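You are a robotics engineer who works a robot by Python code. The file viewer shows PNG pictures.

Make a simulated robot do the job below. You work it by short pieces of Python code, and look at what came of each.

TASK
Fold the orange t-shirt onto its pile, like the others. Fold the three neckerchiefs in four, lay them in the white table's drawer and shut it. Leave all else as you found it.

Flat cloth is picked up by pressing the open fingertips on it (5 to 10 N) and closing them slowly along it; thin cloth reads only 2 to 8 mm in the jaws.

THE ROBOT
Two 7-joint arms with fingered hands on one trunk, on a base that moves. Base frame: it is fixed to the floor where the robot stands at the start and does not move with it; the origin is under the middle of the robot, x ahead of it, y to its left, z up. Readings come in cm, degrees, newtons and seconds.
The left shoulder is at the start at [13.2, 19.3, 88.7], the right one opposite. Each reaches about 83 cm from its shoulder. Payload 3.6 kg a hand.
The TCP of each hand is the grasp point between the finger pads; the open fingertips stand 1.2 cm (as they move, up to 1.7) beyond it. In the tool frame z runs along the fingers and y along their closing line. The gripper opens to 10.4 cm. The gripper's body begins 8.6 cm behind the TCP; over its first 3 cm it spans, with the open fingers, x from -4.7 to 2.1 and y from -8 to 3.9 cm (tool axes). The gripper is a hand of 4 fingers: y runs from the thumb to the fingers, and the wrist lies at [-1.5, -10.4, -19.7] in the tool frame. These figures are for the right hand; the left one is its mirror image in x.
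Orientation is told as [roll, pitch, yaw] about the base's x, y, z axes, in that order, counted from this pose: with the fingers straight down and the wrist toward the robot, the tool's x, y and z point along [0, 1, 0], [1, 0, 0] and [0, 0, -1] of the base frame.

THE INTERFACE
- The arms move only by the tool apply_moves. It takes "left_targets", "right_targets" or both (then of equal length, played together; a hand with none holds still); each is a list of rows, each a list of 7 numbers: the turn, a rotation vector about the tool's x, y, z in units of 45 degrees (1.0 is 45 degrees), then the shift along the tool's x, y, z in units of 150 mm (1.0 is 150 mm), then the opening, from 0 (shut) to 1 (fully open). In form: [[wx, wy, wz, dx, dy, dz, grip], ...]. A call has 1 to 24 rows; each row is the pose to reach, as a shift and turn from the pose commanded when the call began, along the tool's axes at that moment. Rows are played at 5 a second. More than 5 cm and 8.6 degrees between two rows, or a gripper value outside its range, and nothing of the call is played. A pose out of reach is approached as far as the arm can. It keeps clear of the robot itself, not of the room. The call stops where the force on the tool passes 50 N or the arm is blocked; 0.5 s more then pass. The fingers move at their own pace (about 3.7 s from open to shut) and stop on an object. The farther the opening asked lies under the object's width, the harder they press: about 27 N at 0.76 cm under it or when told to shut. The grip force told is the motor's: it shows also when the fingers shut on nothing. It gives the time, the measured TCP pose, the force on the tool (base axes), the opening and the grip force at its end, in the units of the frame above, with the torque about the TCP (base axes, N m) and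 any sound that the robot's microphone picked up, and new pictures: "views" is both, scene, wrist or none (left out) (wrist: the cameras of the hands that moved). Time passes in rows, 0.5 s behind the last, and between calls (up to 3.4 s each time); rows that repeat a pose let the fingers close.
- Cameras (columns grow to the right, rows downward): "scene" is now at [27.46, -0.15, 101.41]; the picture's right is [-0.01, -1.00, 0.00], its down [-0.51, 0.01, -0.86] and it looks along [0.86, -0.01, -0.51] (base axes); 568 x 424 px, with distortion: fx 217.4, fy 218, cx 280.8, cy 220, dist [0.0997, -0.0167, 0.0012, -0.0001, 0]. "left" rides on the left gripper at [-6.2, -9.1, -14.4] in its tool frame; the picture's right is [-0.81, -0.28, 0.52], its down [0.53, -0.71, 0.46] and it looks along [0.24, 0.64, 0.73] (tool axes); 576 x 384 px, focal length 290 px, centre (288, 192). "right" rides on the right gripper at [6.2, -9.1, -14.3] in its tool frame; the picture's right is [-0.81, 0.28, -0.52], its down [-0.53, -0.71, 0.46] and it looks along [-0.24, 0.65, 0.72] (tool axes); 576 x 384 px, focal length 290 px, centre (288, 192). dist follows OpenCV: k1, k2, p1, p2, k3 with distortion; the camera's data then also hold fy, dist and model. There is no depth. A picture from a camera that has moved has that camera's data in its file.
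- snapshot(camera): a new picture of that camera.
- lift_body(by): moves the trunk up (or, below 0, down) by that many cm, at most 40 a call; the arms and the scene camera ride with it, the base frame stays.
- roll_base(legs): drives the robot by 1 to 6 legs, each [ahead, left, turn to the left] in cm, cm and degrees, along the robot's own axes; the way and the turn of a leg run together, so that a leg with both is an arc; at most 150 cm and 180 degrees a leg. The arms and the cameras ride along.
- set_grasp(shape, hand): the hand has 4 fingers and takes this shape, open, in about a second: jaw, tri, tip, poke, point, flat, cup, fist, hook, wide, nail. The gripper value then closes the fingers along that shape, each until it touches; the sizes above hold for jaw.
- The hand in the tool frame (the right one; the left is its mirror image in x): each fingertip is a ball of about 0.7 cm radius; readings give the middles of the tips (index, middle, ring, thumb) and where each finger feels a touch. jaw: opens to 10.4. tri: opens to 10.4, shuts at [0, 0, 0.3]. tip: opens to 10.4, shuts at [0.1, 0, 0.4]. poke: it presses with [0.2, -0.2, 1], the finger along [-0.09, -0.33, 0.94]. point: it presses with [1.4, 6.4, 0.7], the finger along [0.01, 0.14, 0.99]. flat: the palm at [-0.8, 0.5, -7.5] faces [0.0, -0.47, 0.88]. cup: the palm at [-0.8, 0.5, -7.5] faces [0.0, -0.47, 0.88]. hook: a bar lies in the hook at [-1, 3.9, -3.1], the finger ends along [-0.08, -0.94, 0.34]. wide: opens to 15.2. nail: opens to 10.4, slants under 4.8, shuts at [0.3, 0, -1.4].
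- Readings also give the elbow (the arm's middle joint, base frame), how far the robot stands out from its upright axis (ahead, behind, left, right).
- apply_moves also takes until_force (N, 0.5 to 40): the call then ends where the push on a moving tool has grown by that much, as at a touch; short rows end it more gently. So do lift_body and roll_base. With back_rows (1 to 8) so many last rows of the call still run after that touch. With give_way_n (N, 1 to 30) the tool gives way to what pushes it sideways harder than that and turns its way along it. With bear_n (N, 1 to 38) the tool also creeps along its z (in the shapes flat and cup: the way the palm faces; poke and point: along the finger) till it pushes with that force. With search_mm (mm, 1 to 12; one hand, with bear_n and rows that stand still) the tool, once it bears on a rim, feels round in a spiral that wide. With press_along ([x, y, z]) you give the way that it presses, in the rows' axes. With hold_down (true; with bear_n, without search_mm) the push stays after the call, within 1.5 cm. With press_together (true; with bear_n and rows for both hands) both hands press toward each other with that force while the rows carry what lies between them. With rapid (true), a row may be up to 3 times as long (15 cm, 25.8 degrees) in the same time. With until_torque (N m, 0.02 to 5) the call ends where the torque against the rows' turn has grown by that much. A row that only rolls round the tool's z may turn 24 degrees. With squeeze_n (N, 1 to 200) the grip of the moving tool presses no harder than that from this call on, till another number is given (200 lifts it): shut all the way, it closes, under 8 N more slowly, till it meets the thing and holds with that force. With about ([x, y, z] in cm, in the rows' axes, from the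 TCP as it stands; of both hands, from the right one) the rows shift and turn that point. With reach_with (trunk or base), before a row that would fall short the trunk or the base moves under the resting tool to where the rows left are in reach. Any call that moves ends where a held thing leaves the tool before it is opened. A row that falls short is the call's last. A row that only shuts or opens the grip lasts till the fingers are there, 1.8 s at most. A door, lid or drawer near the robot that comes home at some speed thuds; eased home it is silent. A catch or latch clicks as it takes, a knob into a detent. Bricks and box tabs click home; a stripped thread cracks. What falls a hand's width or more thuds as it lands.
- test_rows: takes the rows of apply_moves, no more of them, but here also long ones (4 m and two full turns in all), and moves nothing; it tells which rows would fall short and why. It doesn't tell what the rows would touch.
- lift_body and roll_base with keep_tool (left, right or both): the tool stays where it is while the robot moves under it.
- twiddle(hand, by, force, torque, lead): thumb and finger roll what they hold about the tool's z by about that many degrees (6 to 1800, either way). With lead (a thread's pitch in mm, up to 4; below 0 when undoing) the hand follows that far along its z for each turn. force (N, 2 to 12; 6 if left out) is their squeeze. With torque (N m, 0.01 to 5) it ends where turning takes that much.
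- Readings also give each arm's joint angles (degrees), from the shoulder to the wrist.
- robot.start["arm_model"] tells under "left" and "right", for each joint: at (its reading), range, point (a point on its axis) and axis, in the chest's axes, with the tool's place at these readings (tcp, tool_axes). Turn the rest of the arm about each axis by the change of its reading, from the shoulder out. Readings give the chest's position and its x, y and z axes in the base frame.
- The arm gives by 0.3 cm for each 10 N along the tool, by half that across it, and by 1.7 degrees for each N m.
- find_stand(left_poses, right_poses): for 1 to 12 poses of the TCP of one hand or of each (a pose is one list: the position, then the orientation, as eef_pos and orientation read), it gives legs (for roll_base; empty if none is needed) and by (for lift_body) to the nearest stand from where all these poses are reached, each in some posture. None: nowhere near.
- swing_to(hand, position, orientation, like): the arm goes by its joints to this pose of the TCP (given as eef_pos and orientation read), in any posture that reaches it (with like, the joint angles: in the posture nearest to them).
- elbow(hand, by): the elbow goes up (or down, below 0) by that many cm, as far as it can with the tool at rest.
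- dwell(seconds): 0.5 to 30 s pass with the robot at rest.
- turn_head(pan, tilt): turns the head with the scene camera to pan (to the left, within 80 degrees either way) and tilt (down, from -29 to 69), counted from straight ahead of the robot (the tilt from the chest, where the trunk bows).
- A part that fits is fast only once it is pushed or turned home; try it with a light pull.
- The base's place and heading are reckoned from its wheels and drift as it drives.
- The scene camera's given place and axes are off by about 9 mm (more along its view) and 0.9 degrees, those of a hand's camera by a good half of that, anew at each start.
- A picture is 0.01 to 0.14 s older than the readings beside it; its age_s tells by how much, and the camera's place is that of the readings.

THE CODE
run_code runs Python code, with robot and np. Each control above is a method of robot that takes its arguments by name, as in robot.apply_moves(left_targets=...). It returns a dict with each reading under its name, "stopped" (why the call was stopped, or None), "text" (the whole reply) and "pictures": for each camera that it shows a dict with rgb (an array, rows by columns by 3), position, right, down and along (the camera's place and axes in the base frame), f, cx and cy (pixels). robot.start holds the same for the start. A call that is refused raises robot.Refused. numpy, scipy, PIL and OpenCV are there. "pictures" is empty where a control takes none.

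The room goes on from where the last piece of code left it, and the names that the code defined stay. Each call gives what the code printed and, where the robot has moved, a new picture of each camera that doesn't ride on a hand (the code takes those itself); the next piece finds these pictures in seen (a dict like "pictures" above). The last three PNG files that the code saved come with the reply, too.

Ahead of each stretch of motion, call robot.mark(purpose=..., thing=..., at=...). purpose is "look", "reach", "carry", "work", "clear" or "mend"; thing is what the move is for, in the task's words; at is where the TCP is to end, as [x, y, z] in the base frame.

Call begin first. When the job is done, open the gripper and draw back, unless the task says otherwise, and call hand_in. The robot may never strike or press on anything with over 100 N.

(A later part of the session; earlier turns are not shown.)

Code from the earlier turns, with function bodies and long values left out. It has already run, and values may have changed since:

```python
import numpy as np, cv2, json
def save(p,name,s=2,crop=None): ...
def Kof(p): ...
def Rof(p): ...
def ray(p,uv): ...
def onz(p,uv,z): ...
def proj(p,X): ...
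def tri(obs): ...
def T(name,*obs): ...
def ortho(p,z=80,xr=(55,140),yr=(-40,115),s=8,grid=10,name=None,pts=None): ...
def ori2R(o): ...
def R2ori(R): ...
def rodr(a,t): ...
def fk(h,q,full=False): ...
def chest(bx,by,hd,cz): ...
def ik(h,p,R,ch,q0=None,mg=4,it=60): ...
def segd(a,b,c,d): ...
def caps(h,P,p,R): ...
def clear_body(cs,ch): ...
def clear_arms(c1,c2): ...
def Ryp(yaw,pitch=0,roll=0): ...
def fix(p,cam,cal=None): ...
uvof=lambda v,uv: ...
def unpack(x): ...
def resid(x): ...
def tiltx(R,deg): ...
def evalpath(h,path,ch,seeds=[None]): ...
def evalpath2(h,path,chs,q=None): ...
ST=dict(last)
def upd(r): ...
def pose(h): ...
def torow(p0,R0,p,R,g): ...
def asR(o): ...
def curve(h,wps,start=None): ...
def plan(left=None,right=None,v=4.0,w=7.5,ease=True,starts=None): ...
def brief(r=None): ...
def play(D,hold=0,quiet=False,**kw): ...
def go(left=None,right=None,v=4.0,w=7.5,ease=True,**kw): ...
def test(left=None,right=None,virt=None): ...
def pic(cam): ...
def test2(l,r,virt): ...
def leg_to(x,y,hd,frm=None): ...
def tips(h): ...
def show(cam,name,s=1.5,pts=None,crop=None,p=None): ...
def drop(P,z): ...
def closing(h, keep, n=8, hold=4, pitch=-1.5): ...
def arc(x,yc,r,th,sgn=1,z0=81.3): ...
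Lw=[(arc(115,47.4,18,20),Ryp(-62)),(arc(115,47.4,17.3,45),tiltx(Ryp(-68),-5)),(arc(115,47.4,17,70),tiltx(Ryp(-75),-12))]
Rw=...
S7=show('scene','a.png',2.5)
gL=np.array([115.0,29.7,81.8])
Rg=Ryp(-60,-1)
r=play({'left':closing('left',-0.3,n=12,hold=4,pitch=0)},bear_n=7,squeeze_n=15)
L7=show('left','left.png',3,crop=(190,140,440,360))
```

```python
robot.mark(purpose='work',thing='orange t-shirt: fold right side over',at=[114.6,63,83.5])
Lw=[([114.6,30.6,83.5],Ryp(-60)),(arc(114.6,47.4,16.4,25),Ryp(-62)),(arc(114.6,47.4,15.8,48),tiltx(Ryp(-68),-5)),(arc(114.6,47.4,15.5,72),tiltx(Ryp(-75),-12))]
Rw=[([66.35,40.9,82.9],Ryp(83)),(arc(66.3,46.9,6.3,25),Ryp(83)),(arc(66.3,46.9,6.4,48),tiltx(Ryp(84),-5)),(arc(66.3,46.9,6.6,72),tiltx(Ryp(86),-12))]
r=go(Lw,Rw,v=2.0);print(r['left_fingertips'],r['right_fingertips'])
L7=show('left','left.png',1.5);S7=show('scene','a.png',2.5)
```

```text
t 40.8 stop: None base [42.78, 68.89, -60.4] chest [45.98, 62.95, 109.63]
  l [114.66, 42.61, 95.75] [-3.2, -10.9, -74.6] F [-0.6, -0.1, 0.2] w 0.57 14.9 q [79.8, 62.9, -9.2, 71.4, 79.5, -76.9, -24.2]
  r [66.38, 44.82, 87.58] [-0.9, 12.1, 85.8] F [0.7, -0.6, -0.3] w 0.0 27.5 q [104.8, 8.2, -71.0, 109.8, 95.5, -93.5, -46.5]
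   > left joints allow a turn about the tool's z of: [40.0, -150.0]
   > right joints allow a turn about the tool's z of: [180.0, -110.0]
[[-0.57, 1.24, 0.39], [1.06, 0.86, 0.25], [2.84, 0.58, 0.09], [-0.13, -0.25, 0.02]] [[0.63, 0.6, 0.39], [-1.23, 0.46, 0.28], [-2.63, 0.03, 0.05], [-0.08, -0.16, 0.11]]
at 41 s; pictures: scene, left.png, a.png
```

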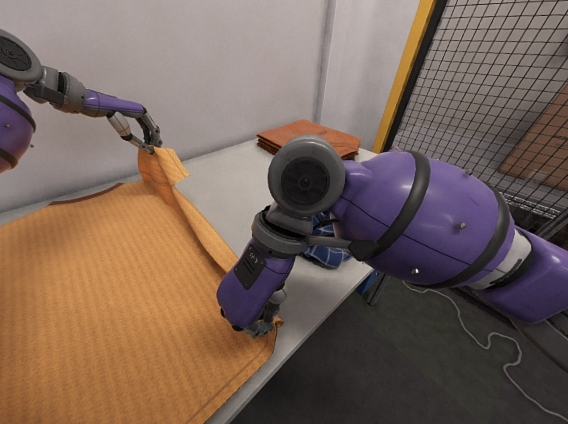

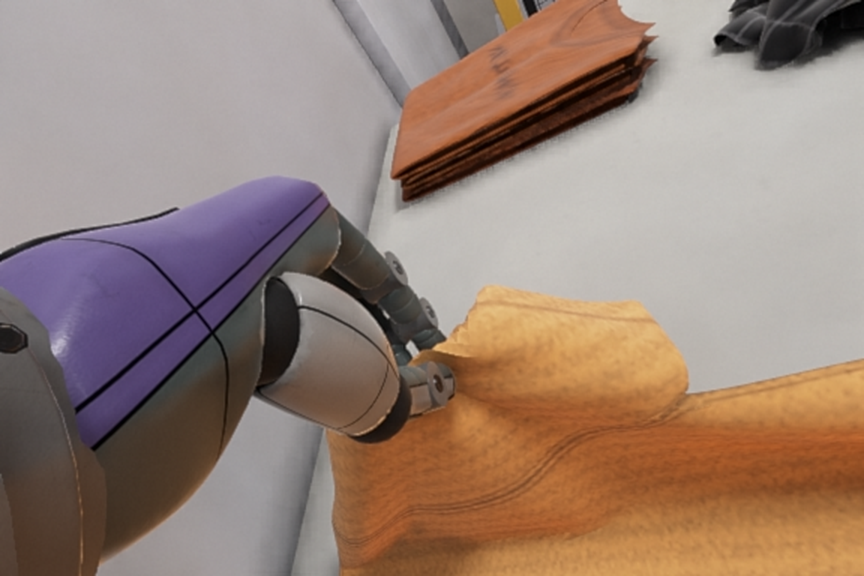

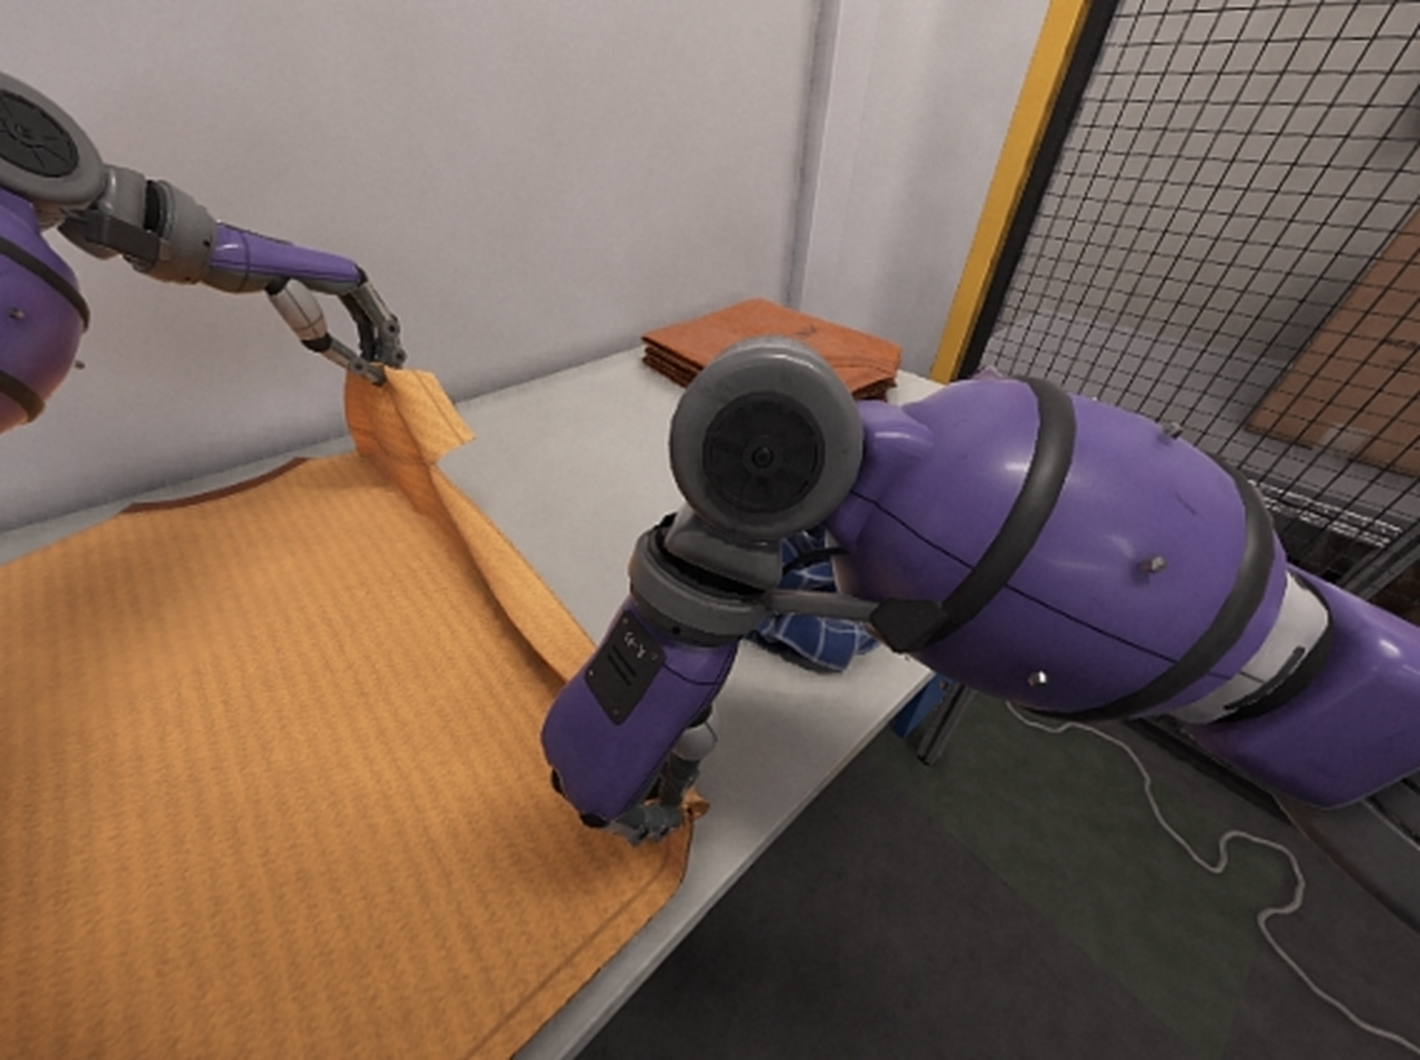

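```python
Lw=[(arc(114.6,47.4,15.6,100),tiltx(Ryp(-85),-23)),(arc(114.6,47.4,15.8,135),tiltx(Ryp(-97),-34)),([114.6,63.0,85],tiltx(Ryp(-105),-40))]
Rw=[(arc(66.3,46.9,6.8,100),tiltx(Ryp(88),-25)),(arc(66.3,46.9,7.0,130),tiltx(Ryp(90),-38)),([66.3,53.5,84.3],tiltx(Ryp(90),-48))]
q=test(Lw,Rw)
if 'every row' in q['text']:
    r=go(Lw,Rw,v=3.5);print(r['left_fingertips'],r['right_fingertips'])
    L7=show('left','left.png',1.5);S7=show('scene','a.png',2.5);show('right','right.png',1.5)
```

```text
every row is in reach
left fingertips at the last pose, as now bent (base frame): [[113.6, 61.9, 85.3], [115.3, 61.9, 85.4], [117.1, 61.9, 85.6], [114.4, 63.2, 84.6]]
right fingertips at the last pose, as now bent (base frame): [[65.5, 53.6, 83.6], [67.5, 53.7, 83.7], [68.9, 53.5, 84.2], [66.3, 53.4, 84.3]]
t 49.5 stop: None base [42.78, 68.89, -60.3] chest [45.97, 62.95, 109.6]
  l [114.48, 63.0, 84.87] [12.2, -38.3, -109.2] F [-1.9, -0.2, 1.4] w 0.55 15.2 q [121.8, 58.5, 136.9, 40.7, -70.6, -114.9, -140.8]
  r [66.22, 53.47, 84.36] [0.2, 47.9, 90.6] F [0.7, -0.8, -0.1] w 0.0 26.6 q [120.9, -21.3, -95.0, 110.9, 83.1, -97.4, -18.4]
   > left joints allow a turn about the tool's z of: [10.0, -40.0]
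   > right joints allow a turn about the tool's z of: [20.0, 0.0]
[[-0.57, 1.24, 0.39], [1.06, 0.86, 0.25], [2.85, 0.49, 0.05], [-0.3, -0.28, 0.09]] [[0.63, 0.6, 0.39], [-1.33, 0.47, 0.39], [-2.63, 0.03, 0.05], [-0.08, 0.03, -0.04]]
at 50 s; pictures: scene, left.png, a.png, right.png
```

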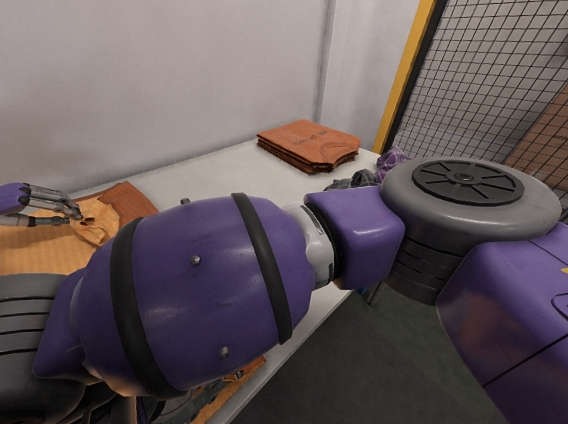

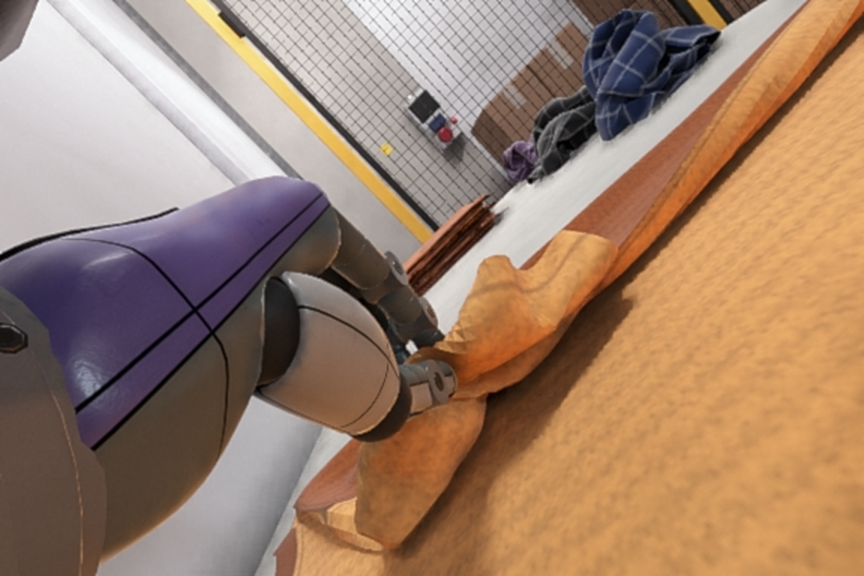

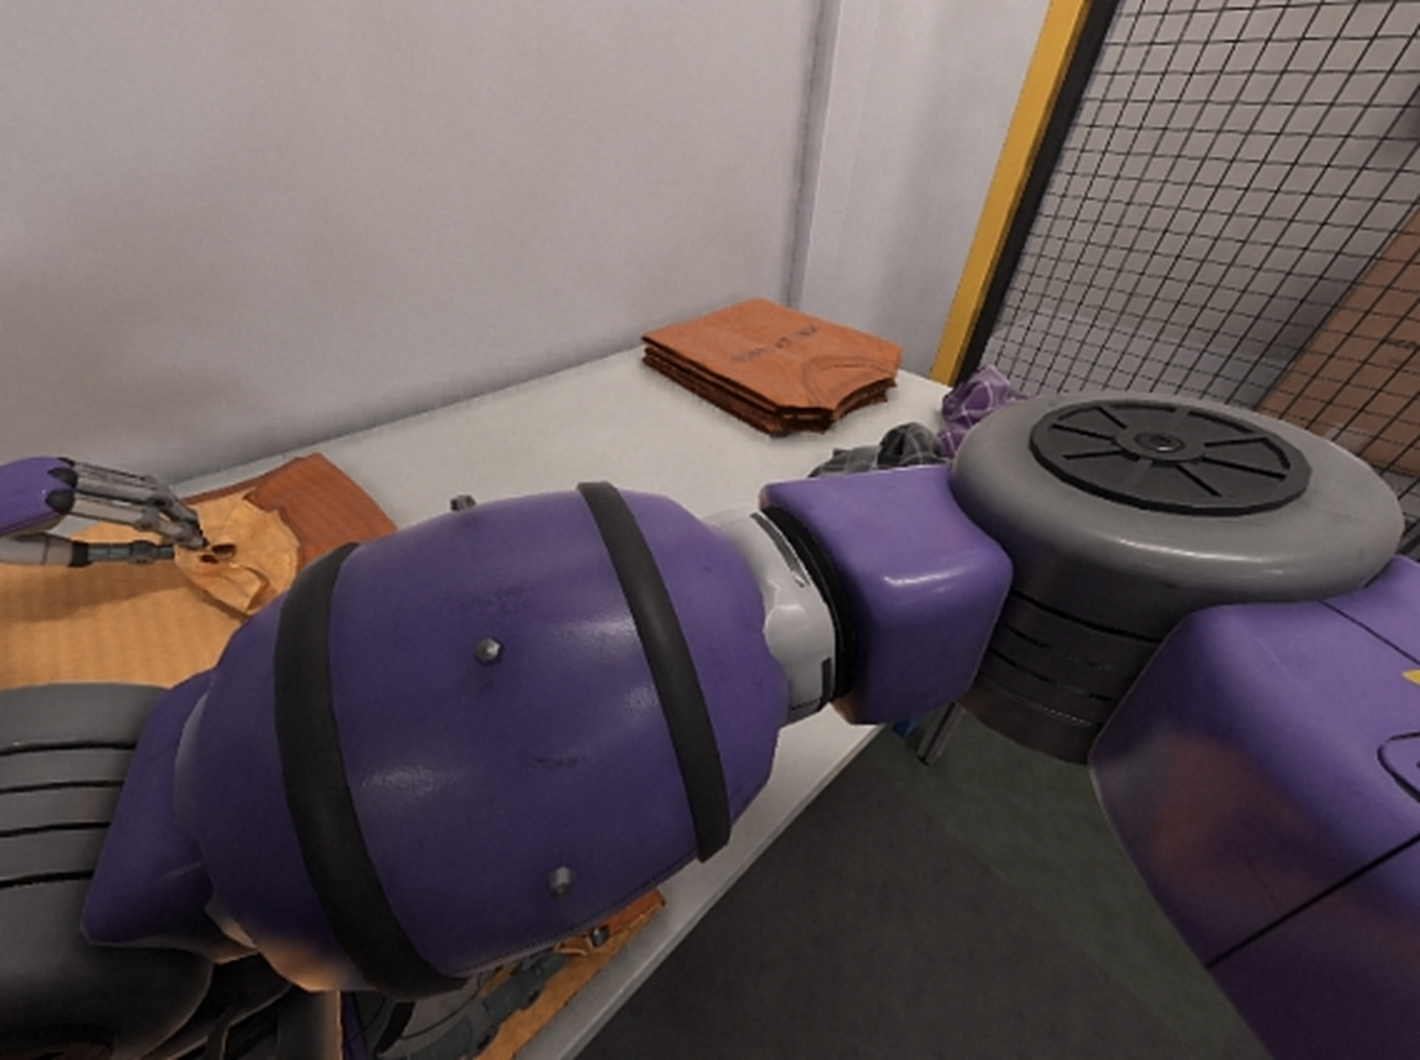

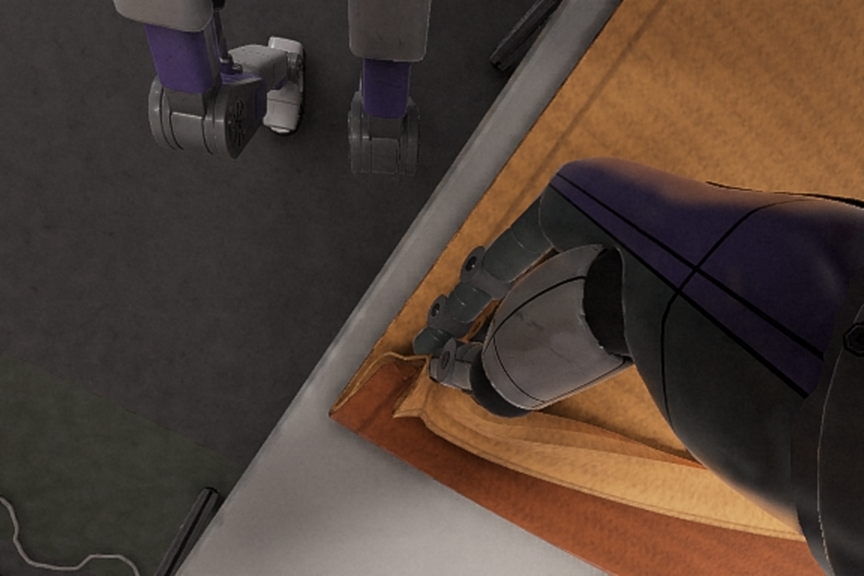

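```python
R7=pic('right')
def at(p,u,v,s,z=80.3): return onz(p,(np.array([u,v])+.5)/s-.5,z)
print(at(R7,330,415,1.5),at(R7,612,575,1.5),at(S7,319,452,2.5),at(S7,396,525,2.5),at(S7,665,905,2.5))
print(ST['left_elbow'],ST['right_elbow'])
ortho(R7,80.4,xr=(58,100),yr=(35,80),s=20,grid=5,name='b.png');
```

```text
[64.37 47.   80.3 ] [84.79 46.7  80.3 ] [133.43  49.6   80.3 ] [112.63  47.53  80.3 ] [64.26 47.29 80.3 ]
[94.7, 72.2, 105.9] [56.2, 34.6, 107.0]
at 50 s; pictures: b.png
```

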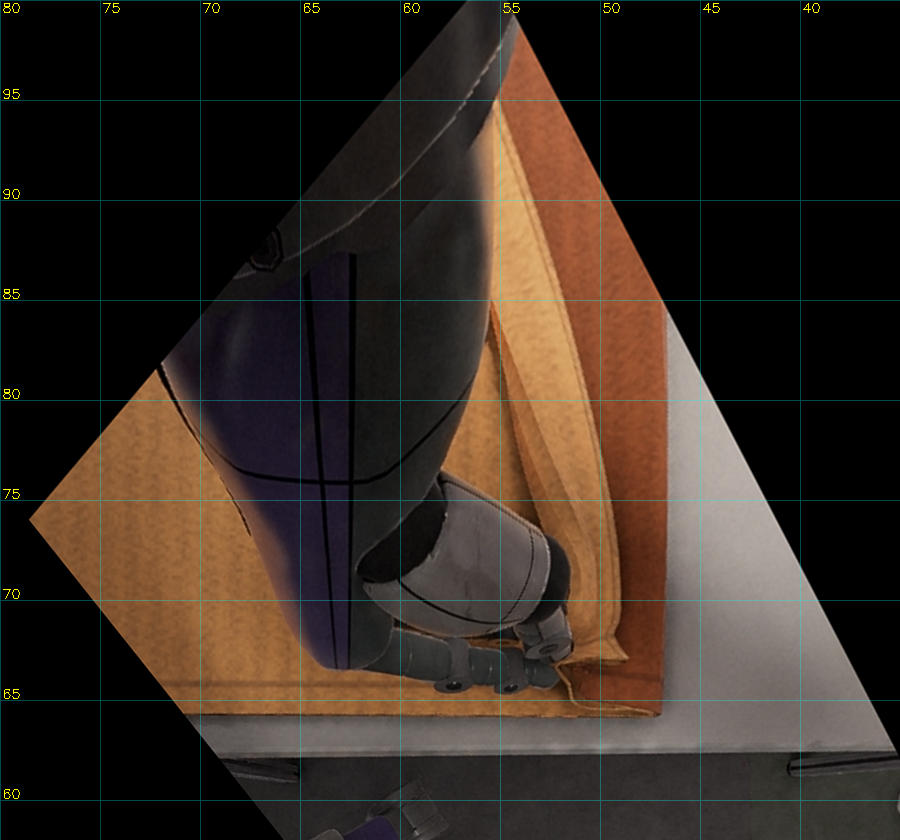

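```python
robot.mark(purpose='clear',thing='orange t-shirt: let go of the right flap',at=[114.6,71,86])
RLe=tiltx(Ryp(-105),-40);RRe=tiltx(Ryp(90),-48)
D={'left':[([114.6,63+y,85+z],RLe,g) for y,z,g in [(0,0,.1),(0.3,0,.2),(0.8,0,.3),(1.6,0,.3),(2.8,-.3,.3),(4.2,-.6,.3),(5.6,-.8,.3),(7,-.8,.3),(8.5,-.5,.3)]],
'right':[([66.3,53.5+y,84.3+z],tiltx(Ryp(90),-48+t),g) for y,z,g,t in [(0,0,.1,0),(0.3,0,.2,0),(0.8,-.2,.3,2),(1.6,-.5,.3,5),(2.5,-.9,.3,9),(3.5,-1.2,.3,13),(4.5,-1.4,.3,17),(5.5,-1.5,.3,21),(6.5,-1.4,.3,25)]]}
a={h+'_targets':[torow(*pose(h),*y) for y in x] for h,x in D.items()};q=robot.test_rows(**a);print(q['text'])
if 'every row' in q['text']:
    r=play(D)
    L7=show('left','left.png',1.5);S7=show('scene','a.png',2);R7=show('right','right.png',1.5)
```

```text
left hand would fall short: row 7, 8, 9 (row 7: joint 3, 6 at its end (1 is at the shoulder); short by 1.6 cm and 0.0 degrees; the last pose is in reach with the trunk moved by -5.0 cm; with reach_with the robot looks for a place from which the rows are in reach)
left fingertips at the last pose, as now bent (base frame): [[113.7, 70.4, 84.9], [115.4, 70.4, 85.0], [117.2, 70.5, 85.2], [114.4, 71.7, 84.2]]
right fingertips at the last pose, as now bent (base frame): [[65.6, 60.5, 82.2], [67.6, 60.4, 82.3], [69.0, 60.0, 82.8], [66.4, 60.1, 82.8]]
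at 50 s; pictures: scene
```

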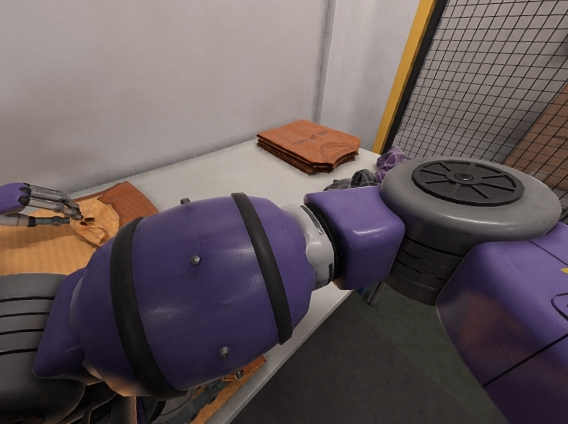

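```python
def chnow(): return np.array(ST['chest position']),np.array(ST['chest axes']).T
def follow(h,path,q=None,ch=None,mg=1):
    q=np.array(ST[h+'_joint angles']) if q is None else q;ch=ch or chnow()
    for x in path:
        q,e,P=ik(h,x[0],asR(x[1]),ch,q,mg=mg);print(h[0],np.array(x[0]),q.round(0),'e%.1f'%e,'elb',P[3].round(0))
    return q
def testD(D):
    a={h+'_targets':[torow(*pose(h),*y) for y in x] for h,x in D.items()};q=robot.test_rows(**a)
    print([x for x in q['text'].split('\n') if 'fingertips' not in x]);return 'every row' in q['text']
D['left']=[([114.6,63+y,85+z],tiltx(Ryp(-105+t*0.5),-40+t),g) for y,z,g,t in [(0,0,.1,0),(0.3,0,.2,1),(0.8,-.2,.3,3),(1.6,-.6,.3,6),(2.8,-1.1,.3,10),(4.2,-1.6,.3,14),(5.6,-2,.3,18),(7,-2.2,.3,22),(8.5,-2.2,.3,26)]]
follow('left',D['left'])
if testD(D):
    r=play(D)
    L7=show('left','left.png',1.5);S7=show('scene','a.png',2);R7=show('right','right.png',1.5)
```

```text
l [114.6  63.   85. ] [ 123.   59.  139.   40.  -73. -114. -141.] e0.0 elb [ 95.  73. 106.]
l [114.6  63.3  85. ] [ 124.   59.  137.   41.  -73. -114. -141.] e0.0 elb [ 95.  72. 106.]
l [114.6  63.8  84.8] [ 125.   59.  135.   43.  -74. -113. -140.] e0.0 elb [ 95.  72. 107.]
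l [114.6  64.6  84.4] [ 127.   58.  132.   45.  -75. -112. -140.] e0.0 elb [ 95.  72. 107.]
l [114.6  65.8  83.9] [ 128.   57.  128.   47.  -76. -111. -140.] e0.0 elb [ 95.  71. 108.]
l [114.6  67.2  83.4] [ 129.   56.  125.   49.  -76. -109. -139.] e0.0 elb [ 95.  71. 108.]
l [114.6  68.6  83. ] [ 130.   55.  122.   51.  -77. -108. -139.] e0.0 elb [ 95.  71. 109.]
l [114.6  70.   82.8] [ 130.   54.  119.   53.  -77. -106. -138.] e0.0 elb [ 95.  70. 109.]
l [114.6  71.5  82.8] [ 131.   53.  115.   55.  -78. -105. -138.] e0.0 elb [ 95.  70. 109.]
['every row is in reach']
t 52.1 stop: None base [42.78, 68.89, -60.3] chest [45.97, 62.95, 109.6]
  l [114.57, 71.53, 82.8] [0.3, -14.2, -91.9] F [-0.4, -0.3, 0.8] w 3.02 0.1 q [127.9, 52.7, 113.9, 55.2, -73.7, -107.3, -136.7]
  r [66.35, 60.08, 82.88] [0.0, 23.2, 89.6] F [0.5, -0.2, -0.3] w 3.09 0.0 q [109.9, -16.1, -90.3, 112.0, 84.3, -85.3, -22.3]
   > left joints allow a turn about the tool's z of: [30.0, -130.0]
   > right joints allow a turn about the tool's z of: [30.0, -30.0]
at 52 s; pictures: scene, left.png, a.png, right.png
```

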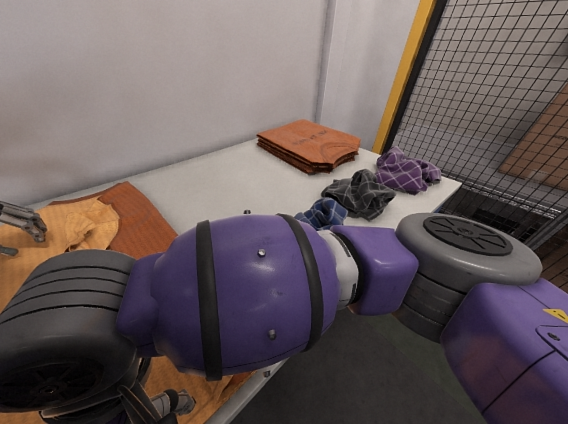

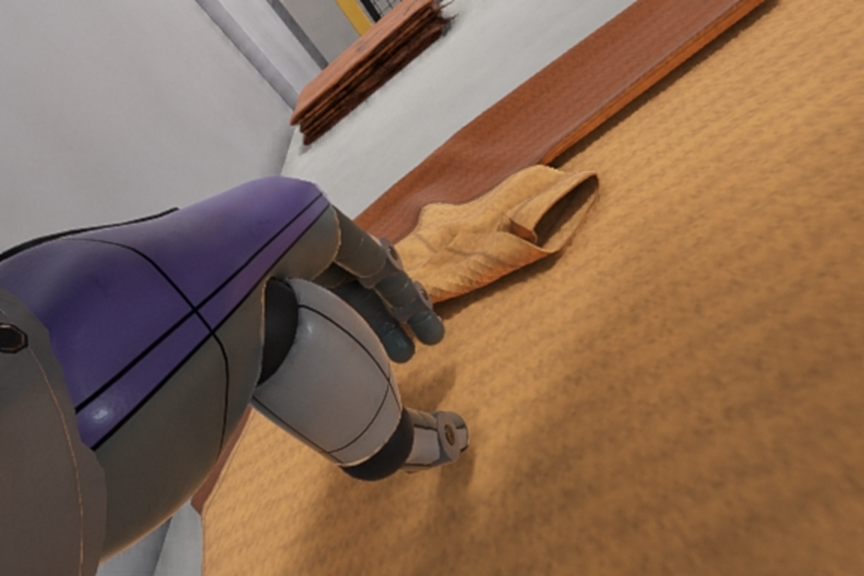

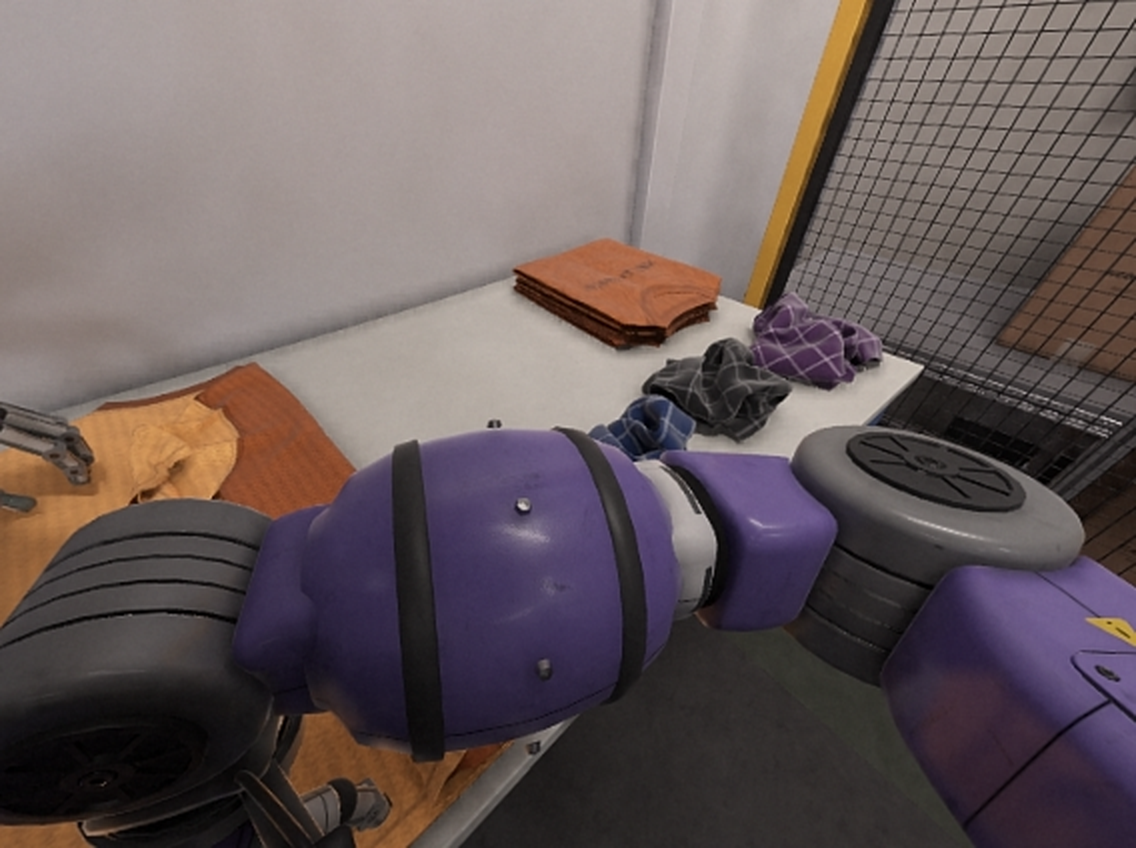

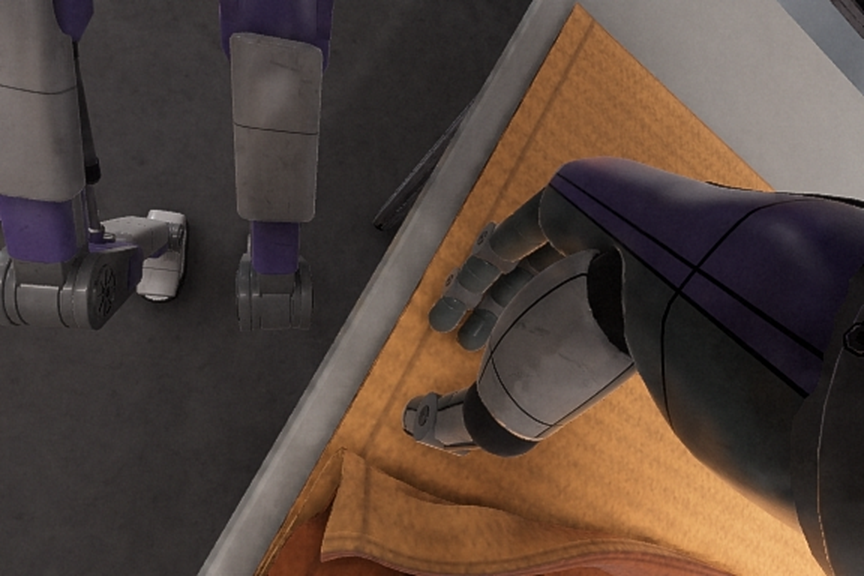

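```python
robot.mark(purpose='mend',thing='orange t-shirt: turned-back hem corner and sleeve end',at=[67,46,86])
Lw=[([114.5,70,88],Ryp(-88,-8),0.3),([114,66,92],Ryp(-80,0),0.3)]
Rw=[([66.4,56,87],Ryp(80,10),0.3),([67,45,87],Ryp(50,0),0.3)]
D=plan(Lw,Rw);follow('left',D['left'][::3]);
if testD(D):
    r=play(D)
    L7=show('left','left.png',1.5);S7=show('scene','a.png',4,crop=(0,150,330,380));R7=show('right','right.png',1.5)
```

```text
l [114.56  71.24  84.1 ] [ 130.   50.  110.   58.  -74. -108. -136.] e0.0 elb [ 95.  68. 110.]
l [114.43  69.15  89.42] [ 138.   40.   99.   69.  -75. -107. -131.] e0.0 elb [ 93.  63. 113.]
l [114.08  66.5   91.93] [ 139.   31.   95.   76.  -76. -103. -125.] e0.0 elb [ 92.  59. 115.]
['every row is in reach']
t 54.2 stop: None base [42.78, 68.89, -60.3] chest [45.98, 62.96, 109.6]
  l [113.99, 65.98, 92.03] [-0.1, 0.0, -80.2] F [-0.2, 0.3, 0.2] w 3.02 0.0 q [145.2, 30.2, 98.5, 77.0, -82.8, -97.2, -124.6]
  r [67.02, 44.95, 86.96] [0.1, -0.2, 50.1] F [0.3, -0.1, 0.2] w 3.09 0.1 q [106.9, 22.0, -76.9, 119.6, 90.0, -67.4, -16.6]
   > left joints allow a turn about the tool's z of: [60.0, -220.0]
   > right joints allow a turn about the tool's z of: [160.0, -170.0]
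at 54 s; pictures: scene, left.png, a.png, right.png
```

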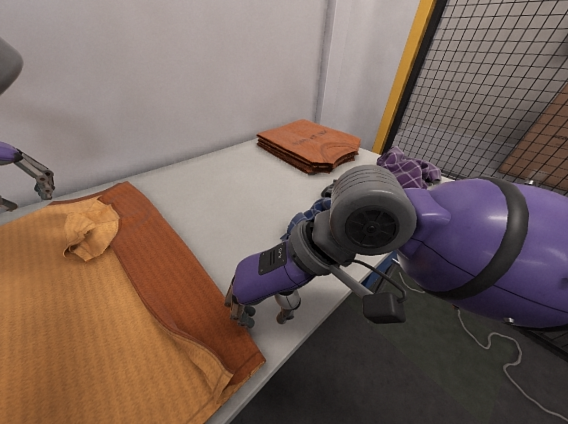

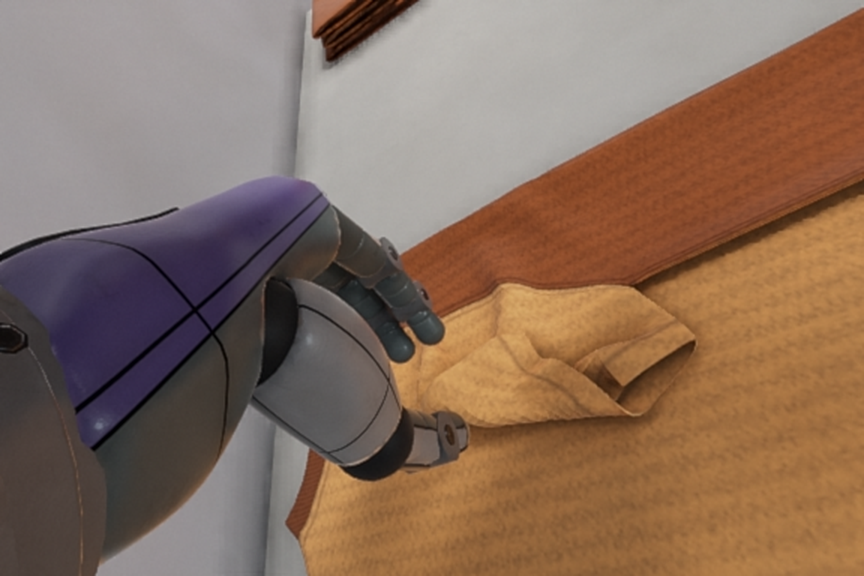

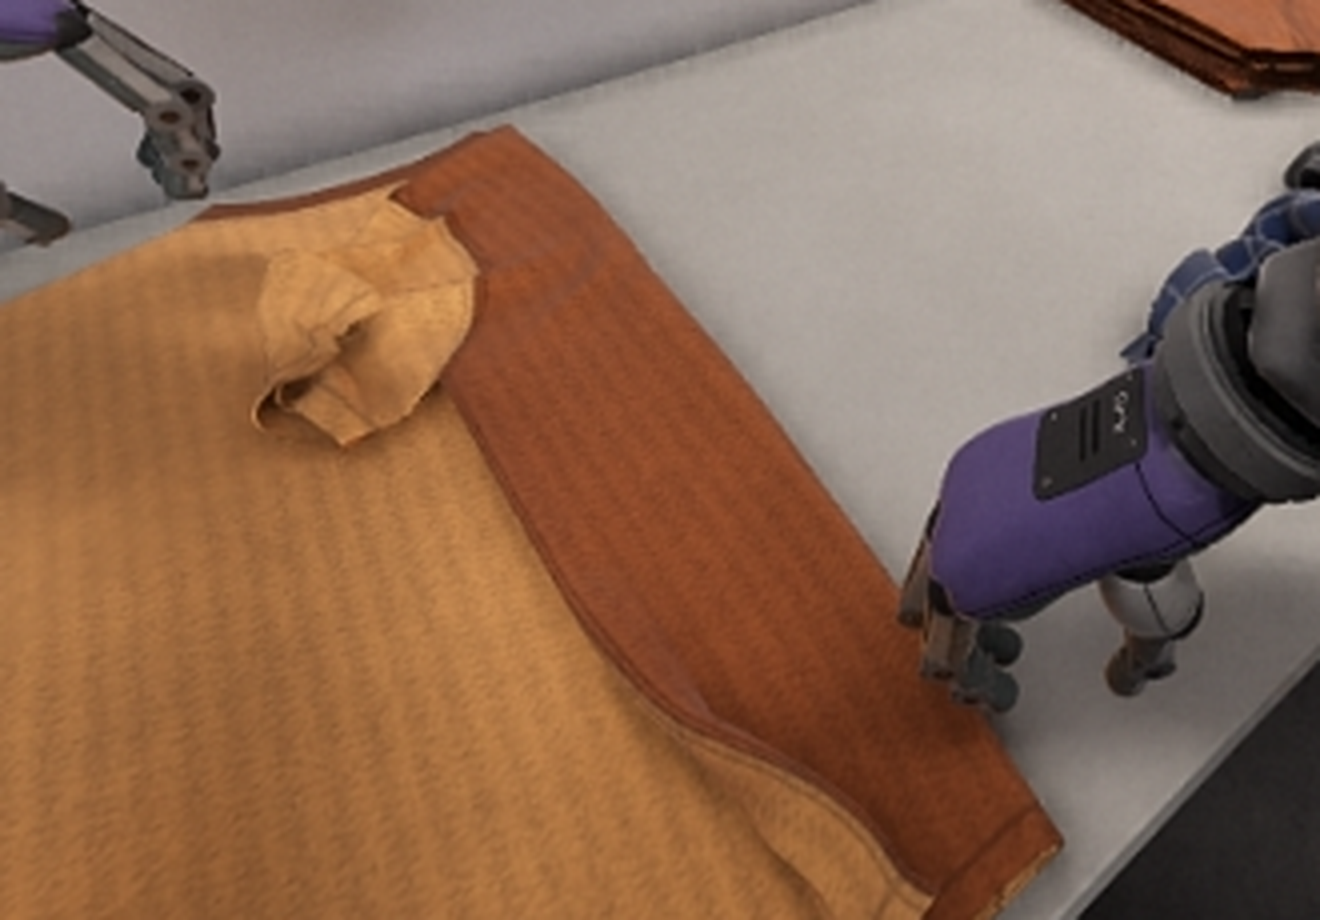

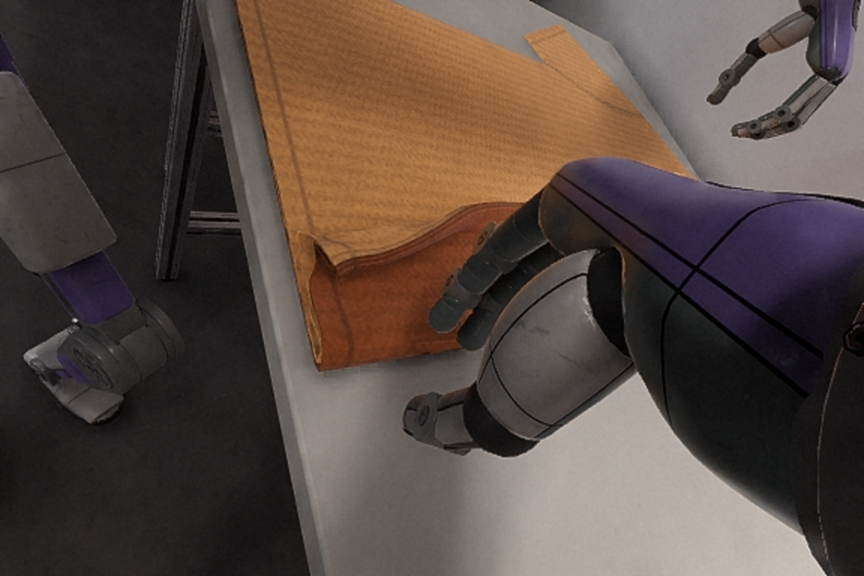

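```python
ortho(L7,81.2,xr=(98,138),yr=(42,78),s=24,grid=5,name='a.png');ortho(S7,81.2,xr=(58,138),yr=(40,80),s=12,grid=5,name='b.png')
ortho(R7,81.2,xr=(58,88),yr=(42,66),s=24,grid=5,name='c.png')
T('lip corner',(R7,336,272,1.5),(S7,934,892+600,4))
T('sleeve low corner',(L7,695,338,1.5),(S7,343,447+600,4))
T('sleeve roll',(L7,640,415,1.5),(S7,254,425+600,4))
T('sleeve tip?',(L7,527,334,1.5),(S7,384,300+600,4))
```

```text
lip corner [65.74 51.79 82.14] [0.01 0.01]
sleeve low corner [103.31  64.    81.14] [0.18 0.18]
sleeve roll [107.45  66.97  81.37] [0.07 0.07]
sleeve tip? [111.86  60.46  82.64] [0.32 0.32]
at 54 s; pictures: a.png, b.png, c.png
```

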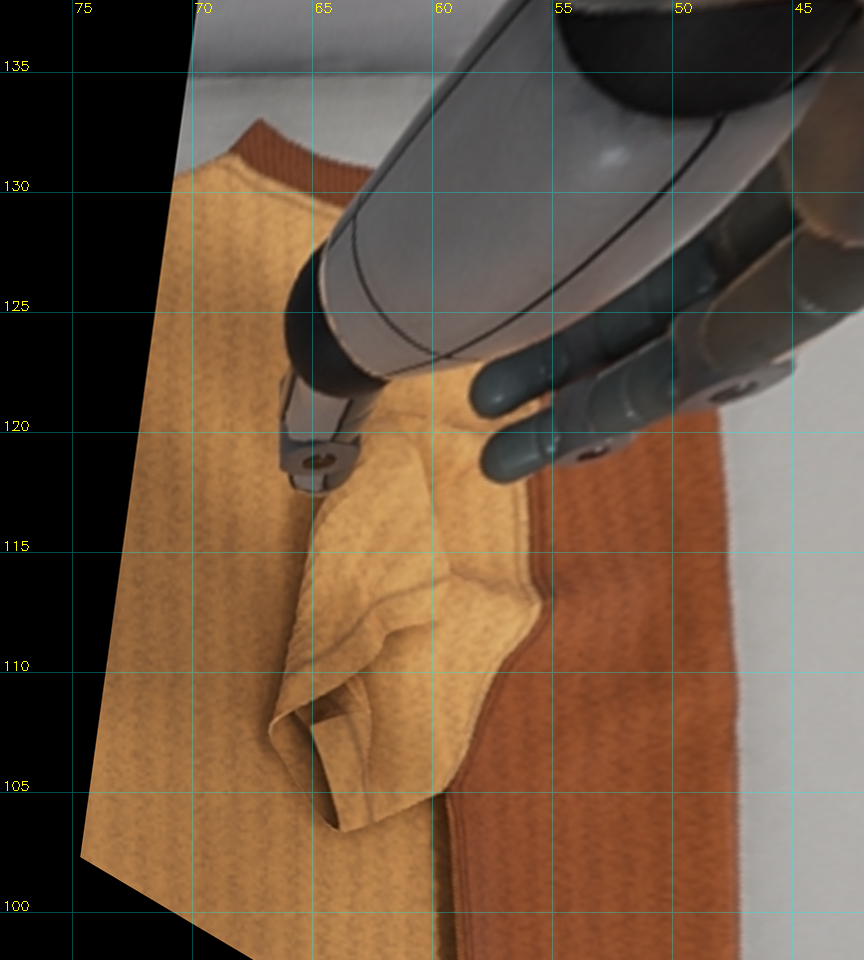

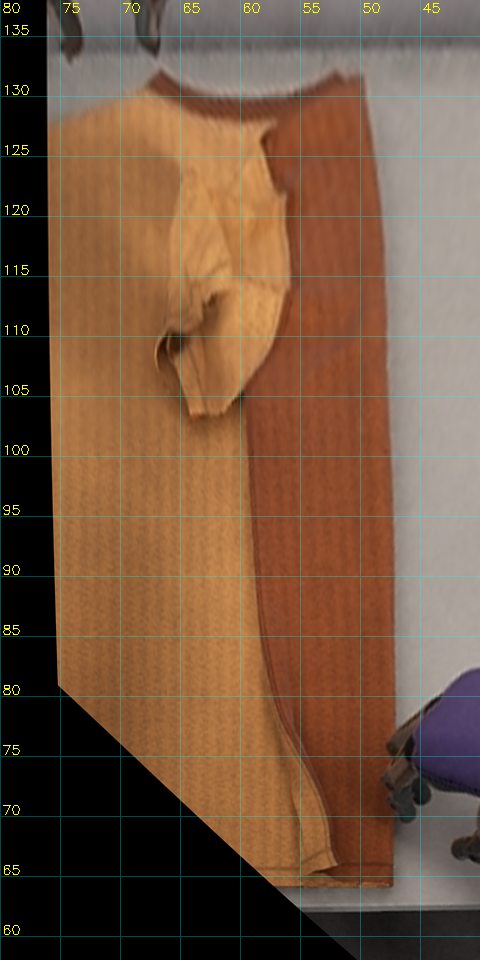

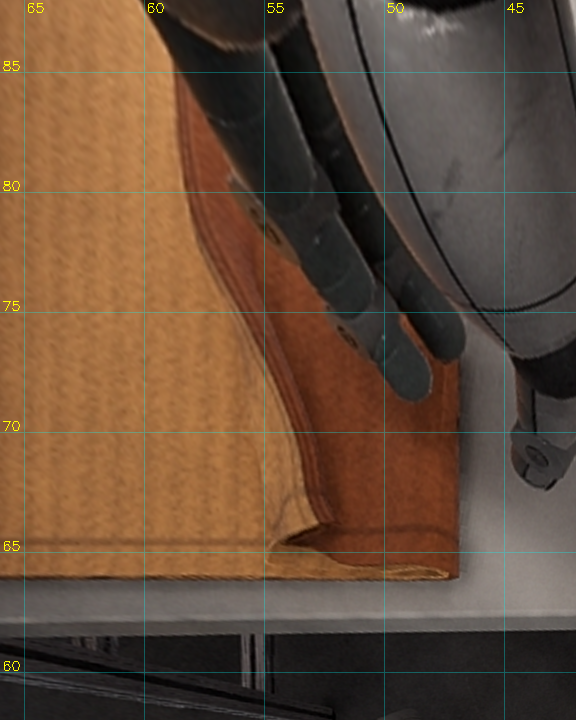

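```python
robot.mark(purpose='mend',thing='orange t-shirt: stroke hem corner and sleeve end flat',at=[67,60,82.2])
Lw=[([113.6,58,86],Ryp(-78),0.1),([113.3,57,82.5],Ryp(-78),0.1)]
Rw=[([66.8,47.5,84.5],Ryp(72),0.1),([66.8,48.3,82.2],Ryp(78),0.1)]
Lw2=[([113.3,65,82.3],Ryp(-78)),([114.5,74,82.1],Ryp(-78))]
Rw2=[([66.6,54,82.0],Ryp(78)),([66.4,60,81.9],Ryp(78))]
D=plan(Lw,Rw,v=3);D2=plan(Lw2,Rw2,v=1.8,starts={h:D[h][-1][:2] for h in D})
for h in D: D[h]+=[(p,R,0.1) for p,R,g in D2[h]]
follow('left',D['left'][::4]);follow('right',D['right'][::4])
if testD(D):
    r=play(D)
    L7=show('left','left.png',1.5);S7=show('scene','a.png',4,crop=(0,150,330,424));R7=show('right','right.png',1.5)
```

```text
l [113.98  64.66  91.59] [ 145.   29.  100.   78.  -82.  -96. -124.] e0.0 elb [ 91.  58. 117.]
l [113.42  57.25  83.87] [ 137.   22.  111.   81.  -74.  -85. -122.] e0.0 elb [ 89.  54. 114.]
l [113.3   61.27  82.39] [ 135.   26.  111.   81.  -74.  -87. -127.] e0.0 elb [ 91.  56. 113.]
l [113.49  68.1   82.23] [ 135.   35.  109.   78.  -76.  -91. -132.] e0.0 elb [ 93.  60. 112.]
l [114.5  74.   82.1] [ 133.   44.  108.   70.  -78.  -94. -133.] e0.0 elb [ 94.  65. 111.]
r [66.98 45.27 86.91] [107.  21. -77. 119.  91. -68. -19.] e0.0 elb [ 37.  22. 101.]
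r [66.8  48.02 83.16] [104.  14. -81. 111.  99. -73. -44.] e0.0 elb [40. 24. 99.]
r [66.69 51.39 82.08] [103.  11. -83. 113.  95. -71. -41.] e0.0 elb [42. 25. 98.]
r [66.53 56.12 81.95] [102.   6. -86. 116.  91. -69. -32.] e0.0 elb [45. 26. 97.]
r [66.4 60.  81.9] [102.   1. -88. 117.  86. -67. -26.] e0.0 elb [47. 28. 97.]
['every row is in reach']
t 58.0 stop: None base [42.78, 68.89, -60.3] chest [45.98, 62.96, 109.62]
  l [114.5, 74.01, 82.04] [0.1, -0.2, -78.0] F [0.0, -0.6, 0.4] w 0.48 0.0 q [132.8, 44.4, 107.7, 70.2, -76.9, -94.5, -132.6]
  r [66.38, 60.09, 81.89] [-0.1, -0.1, 77.8] F [0.3, -0.1, -0.2] w 1.01 0.5 q [100.9, 0.5, -87.7, 117.2, 85.7, -67.9, -25.3]
   > left joints allow a turn about the tool's z of: [50.0, -110.0]
   > right joints allow a turn about the tool's z of: [60.0, -70.0]
at 58 s; pictures: scene, left.png, a.png, right.png
```

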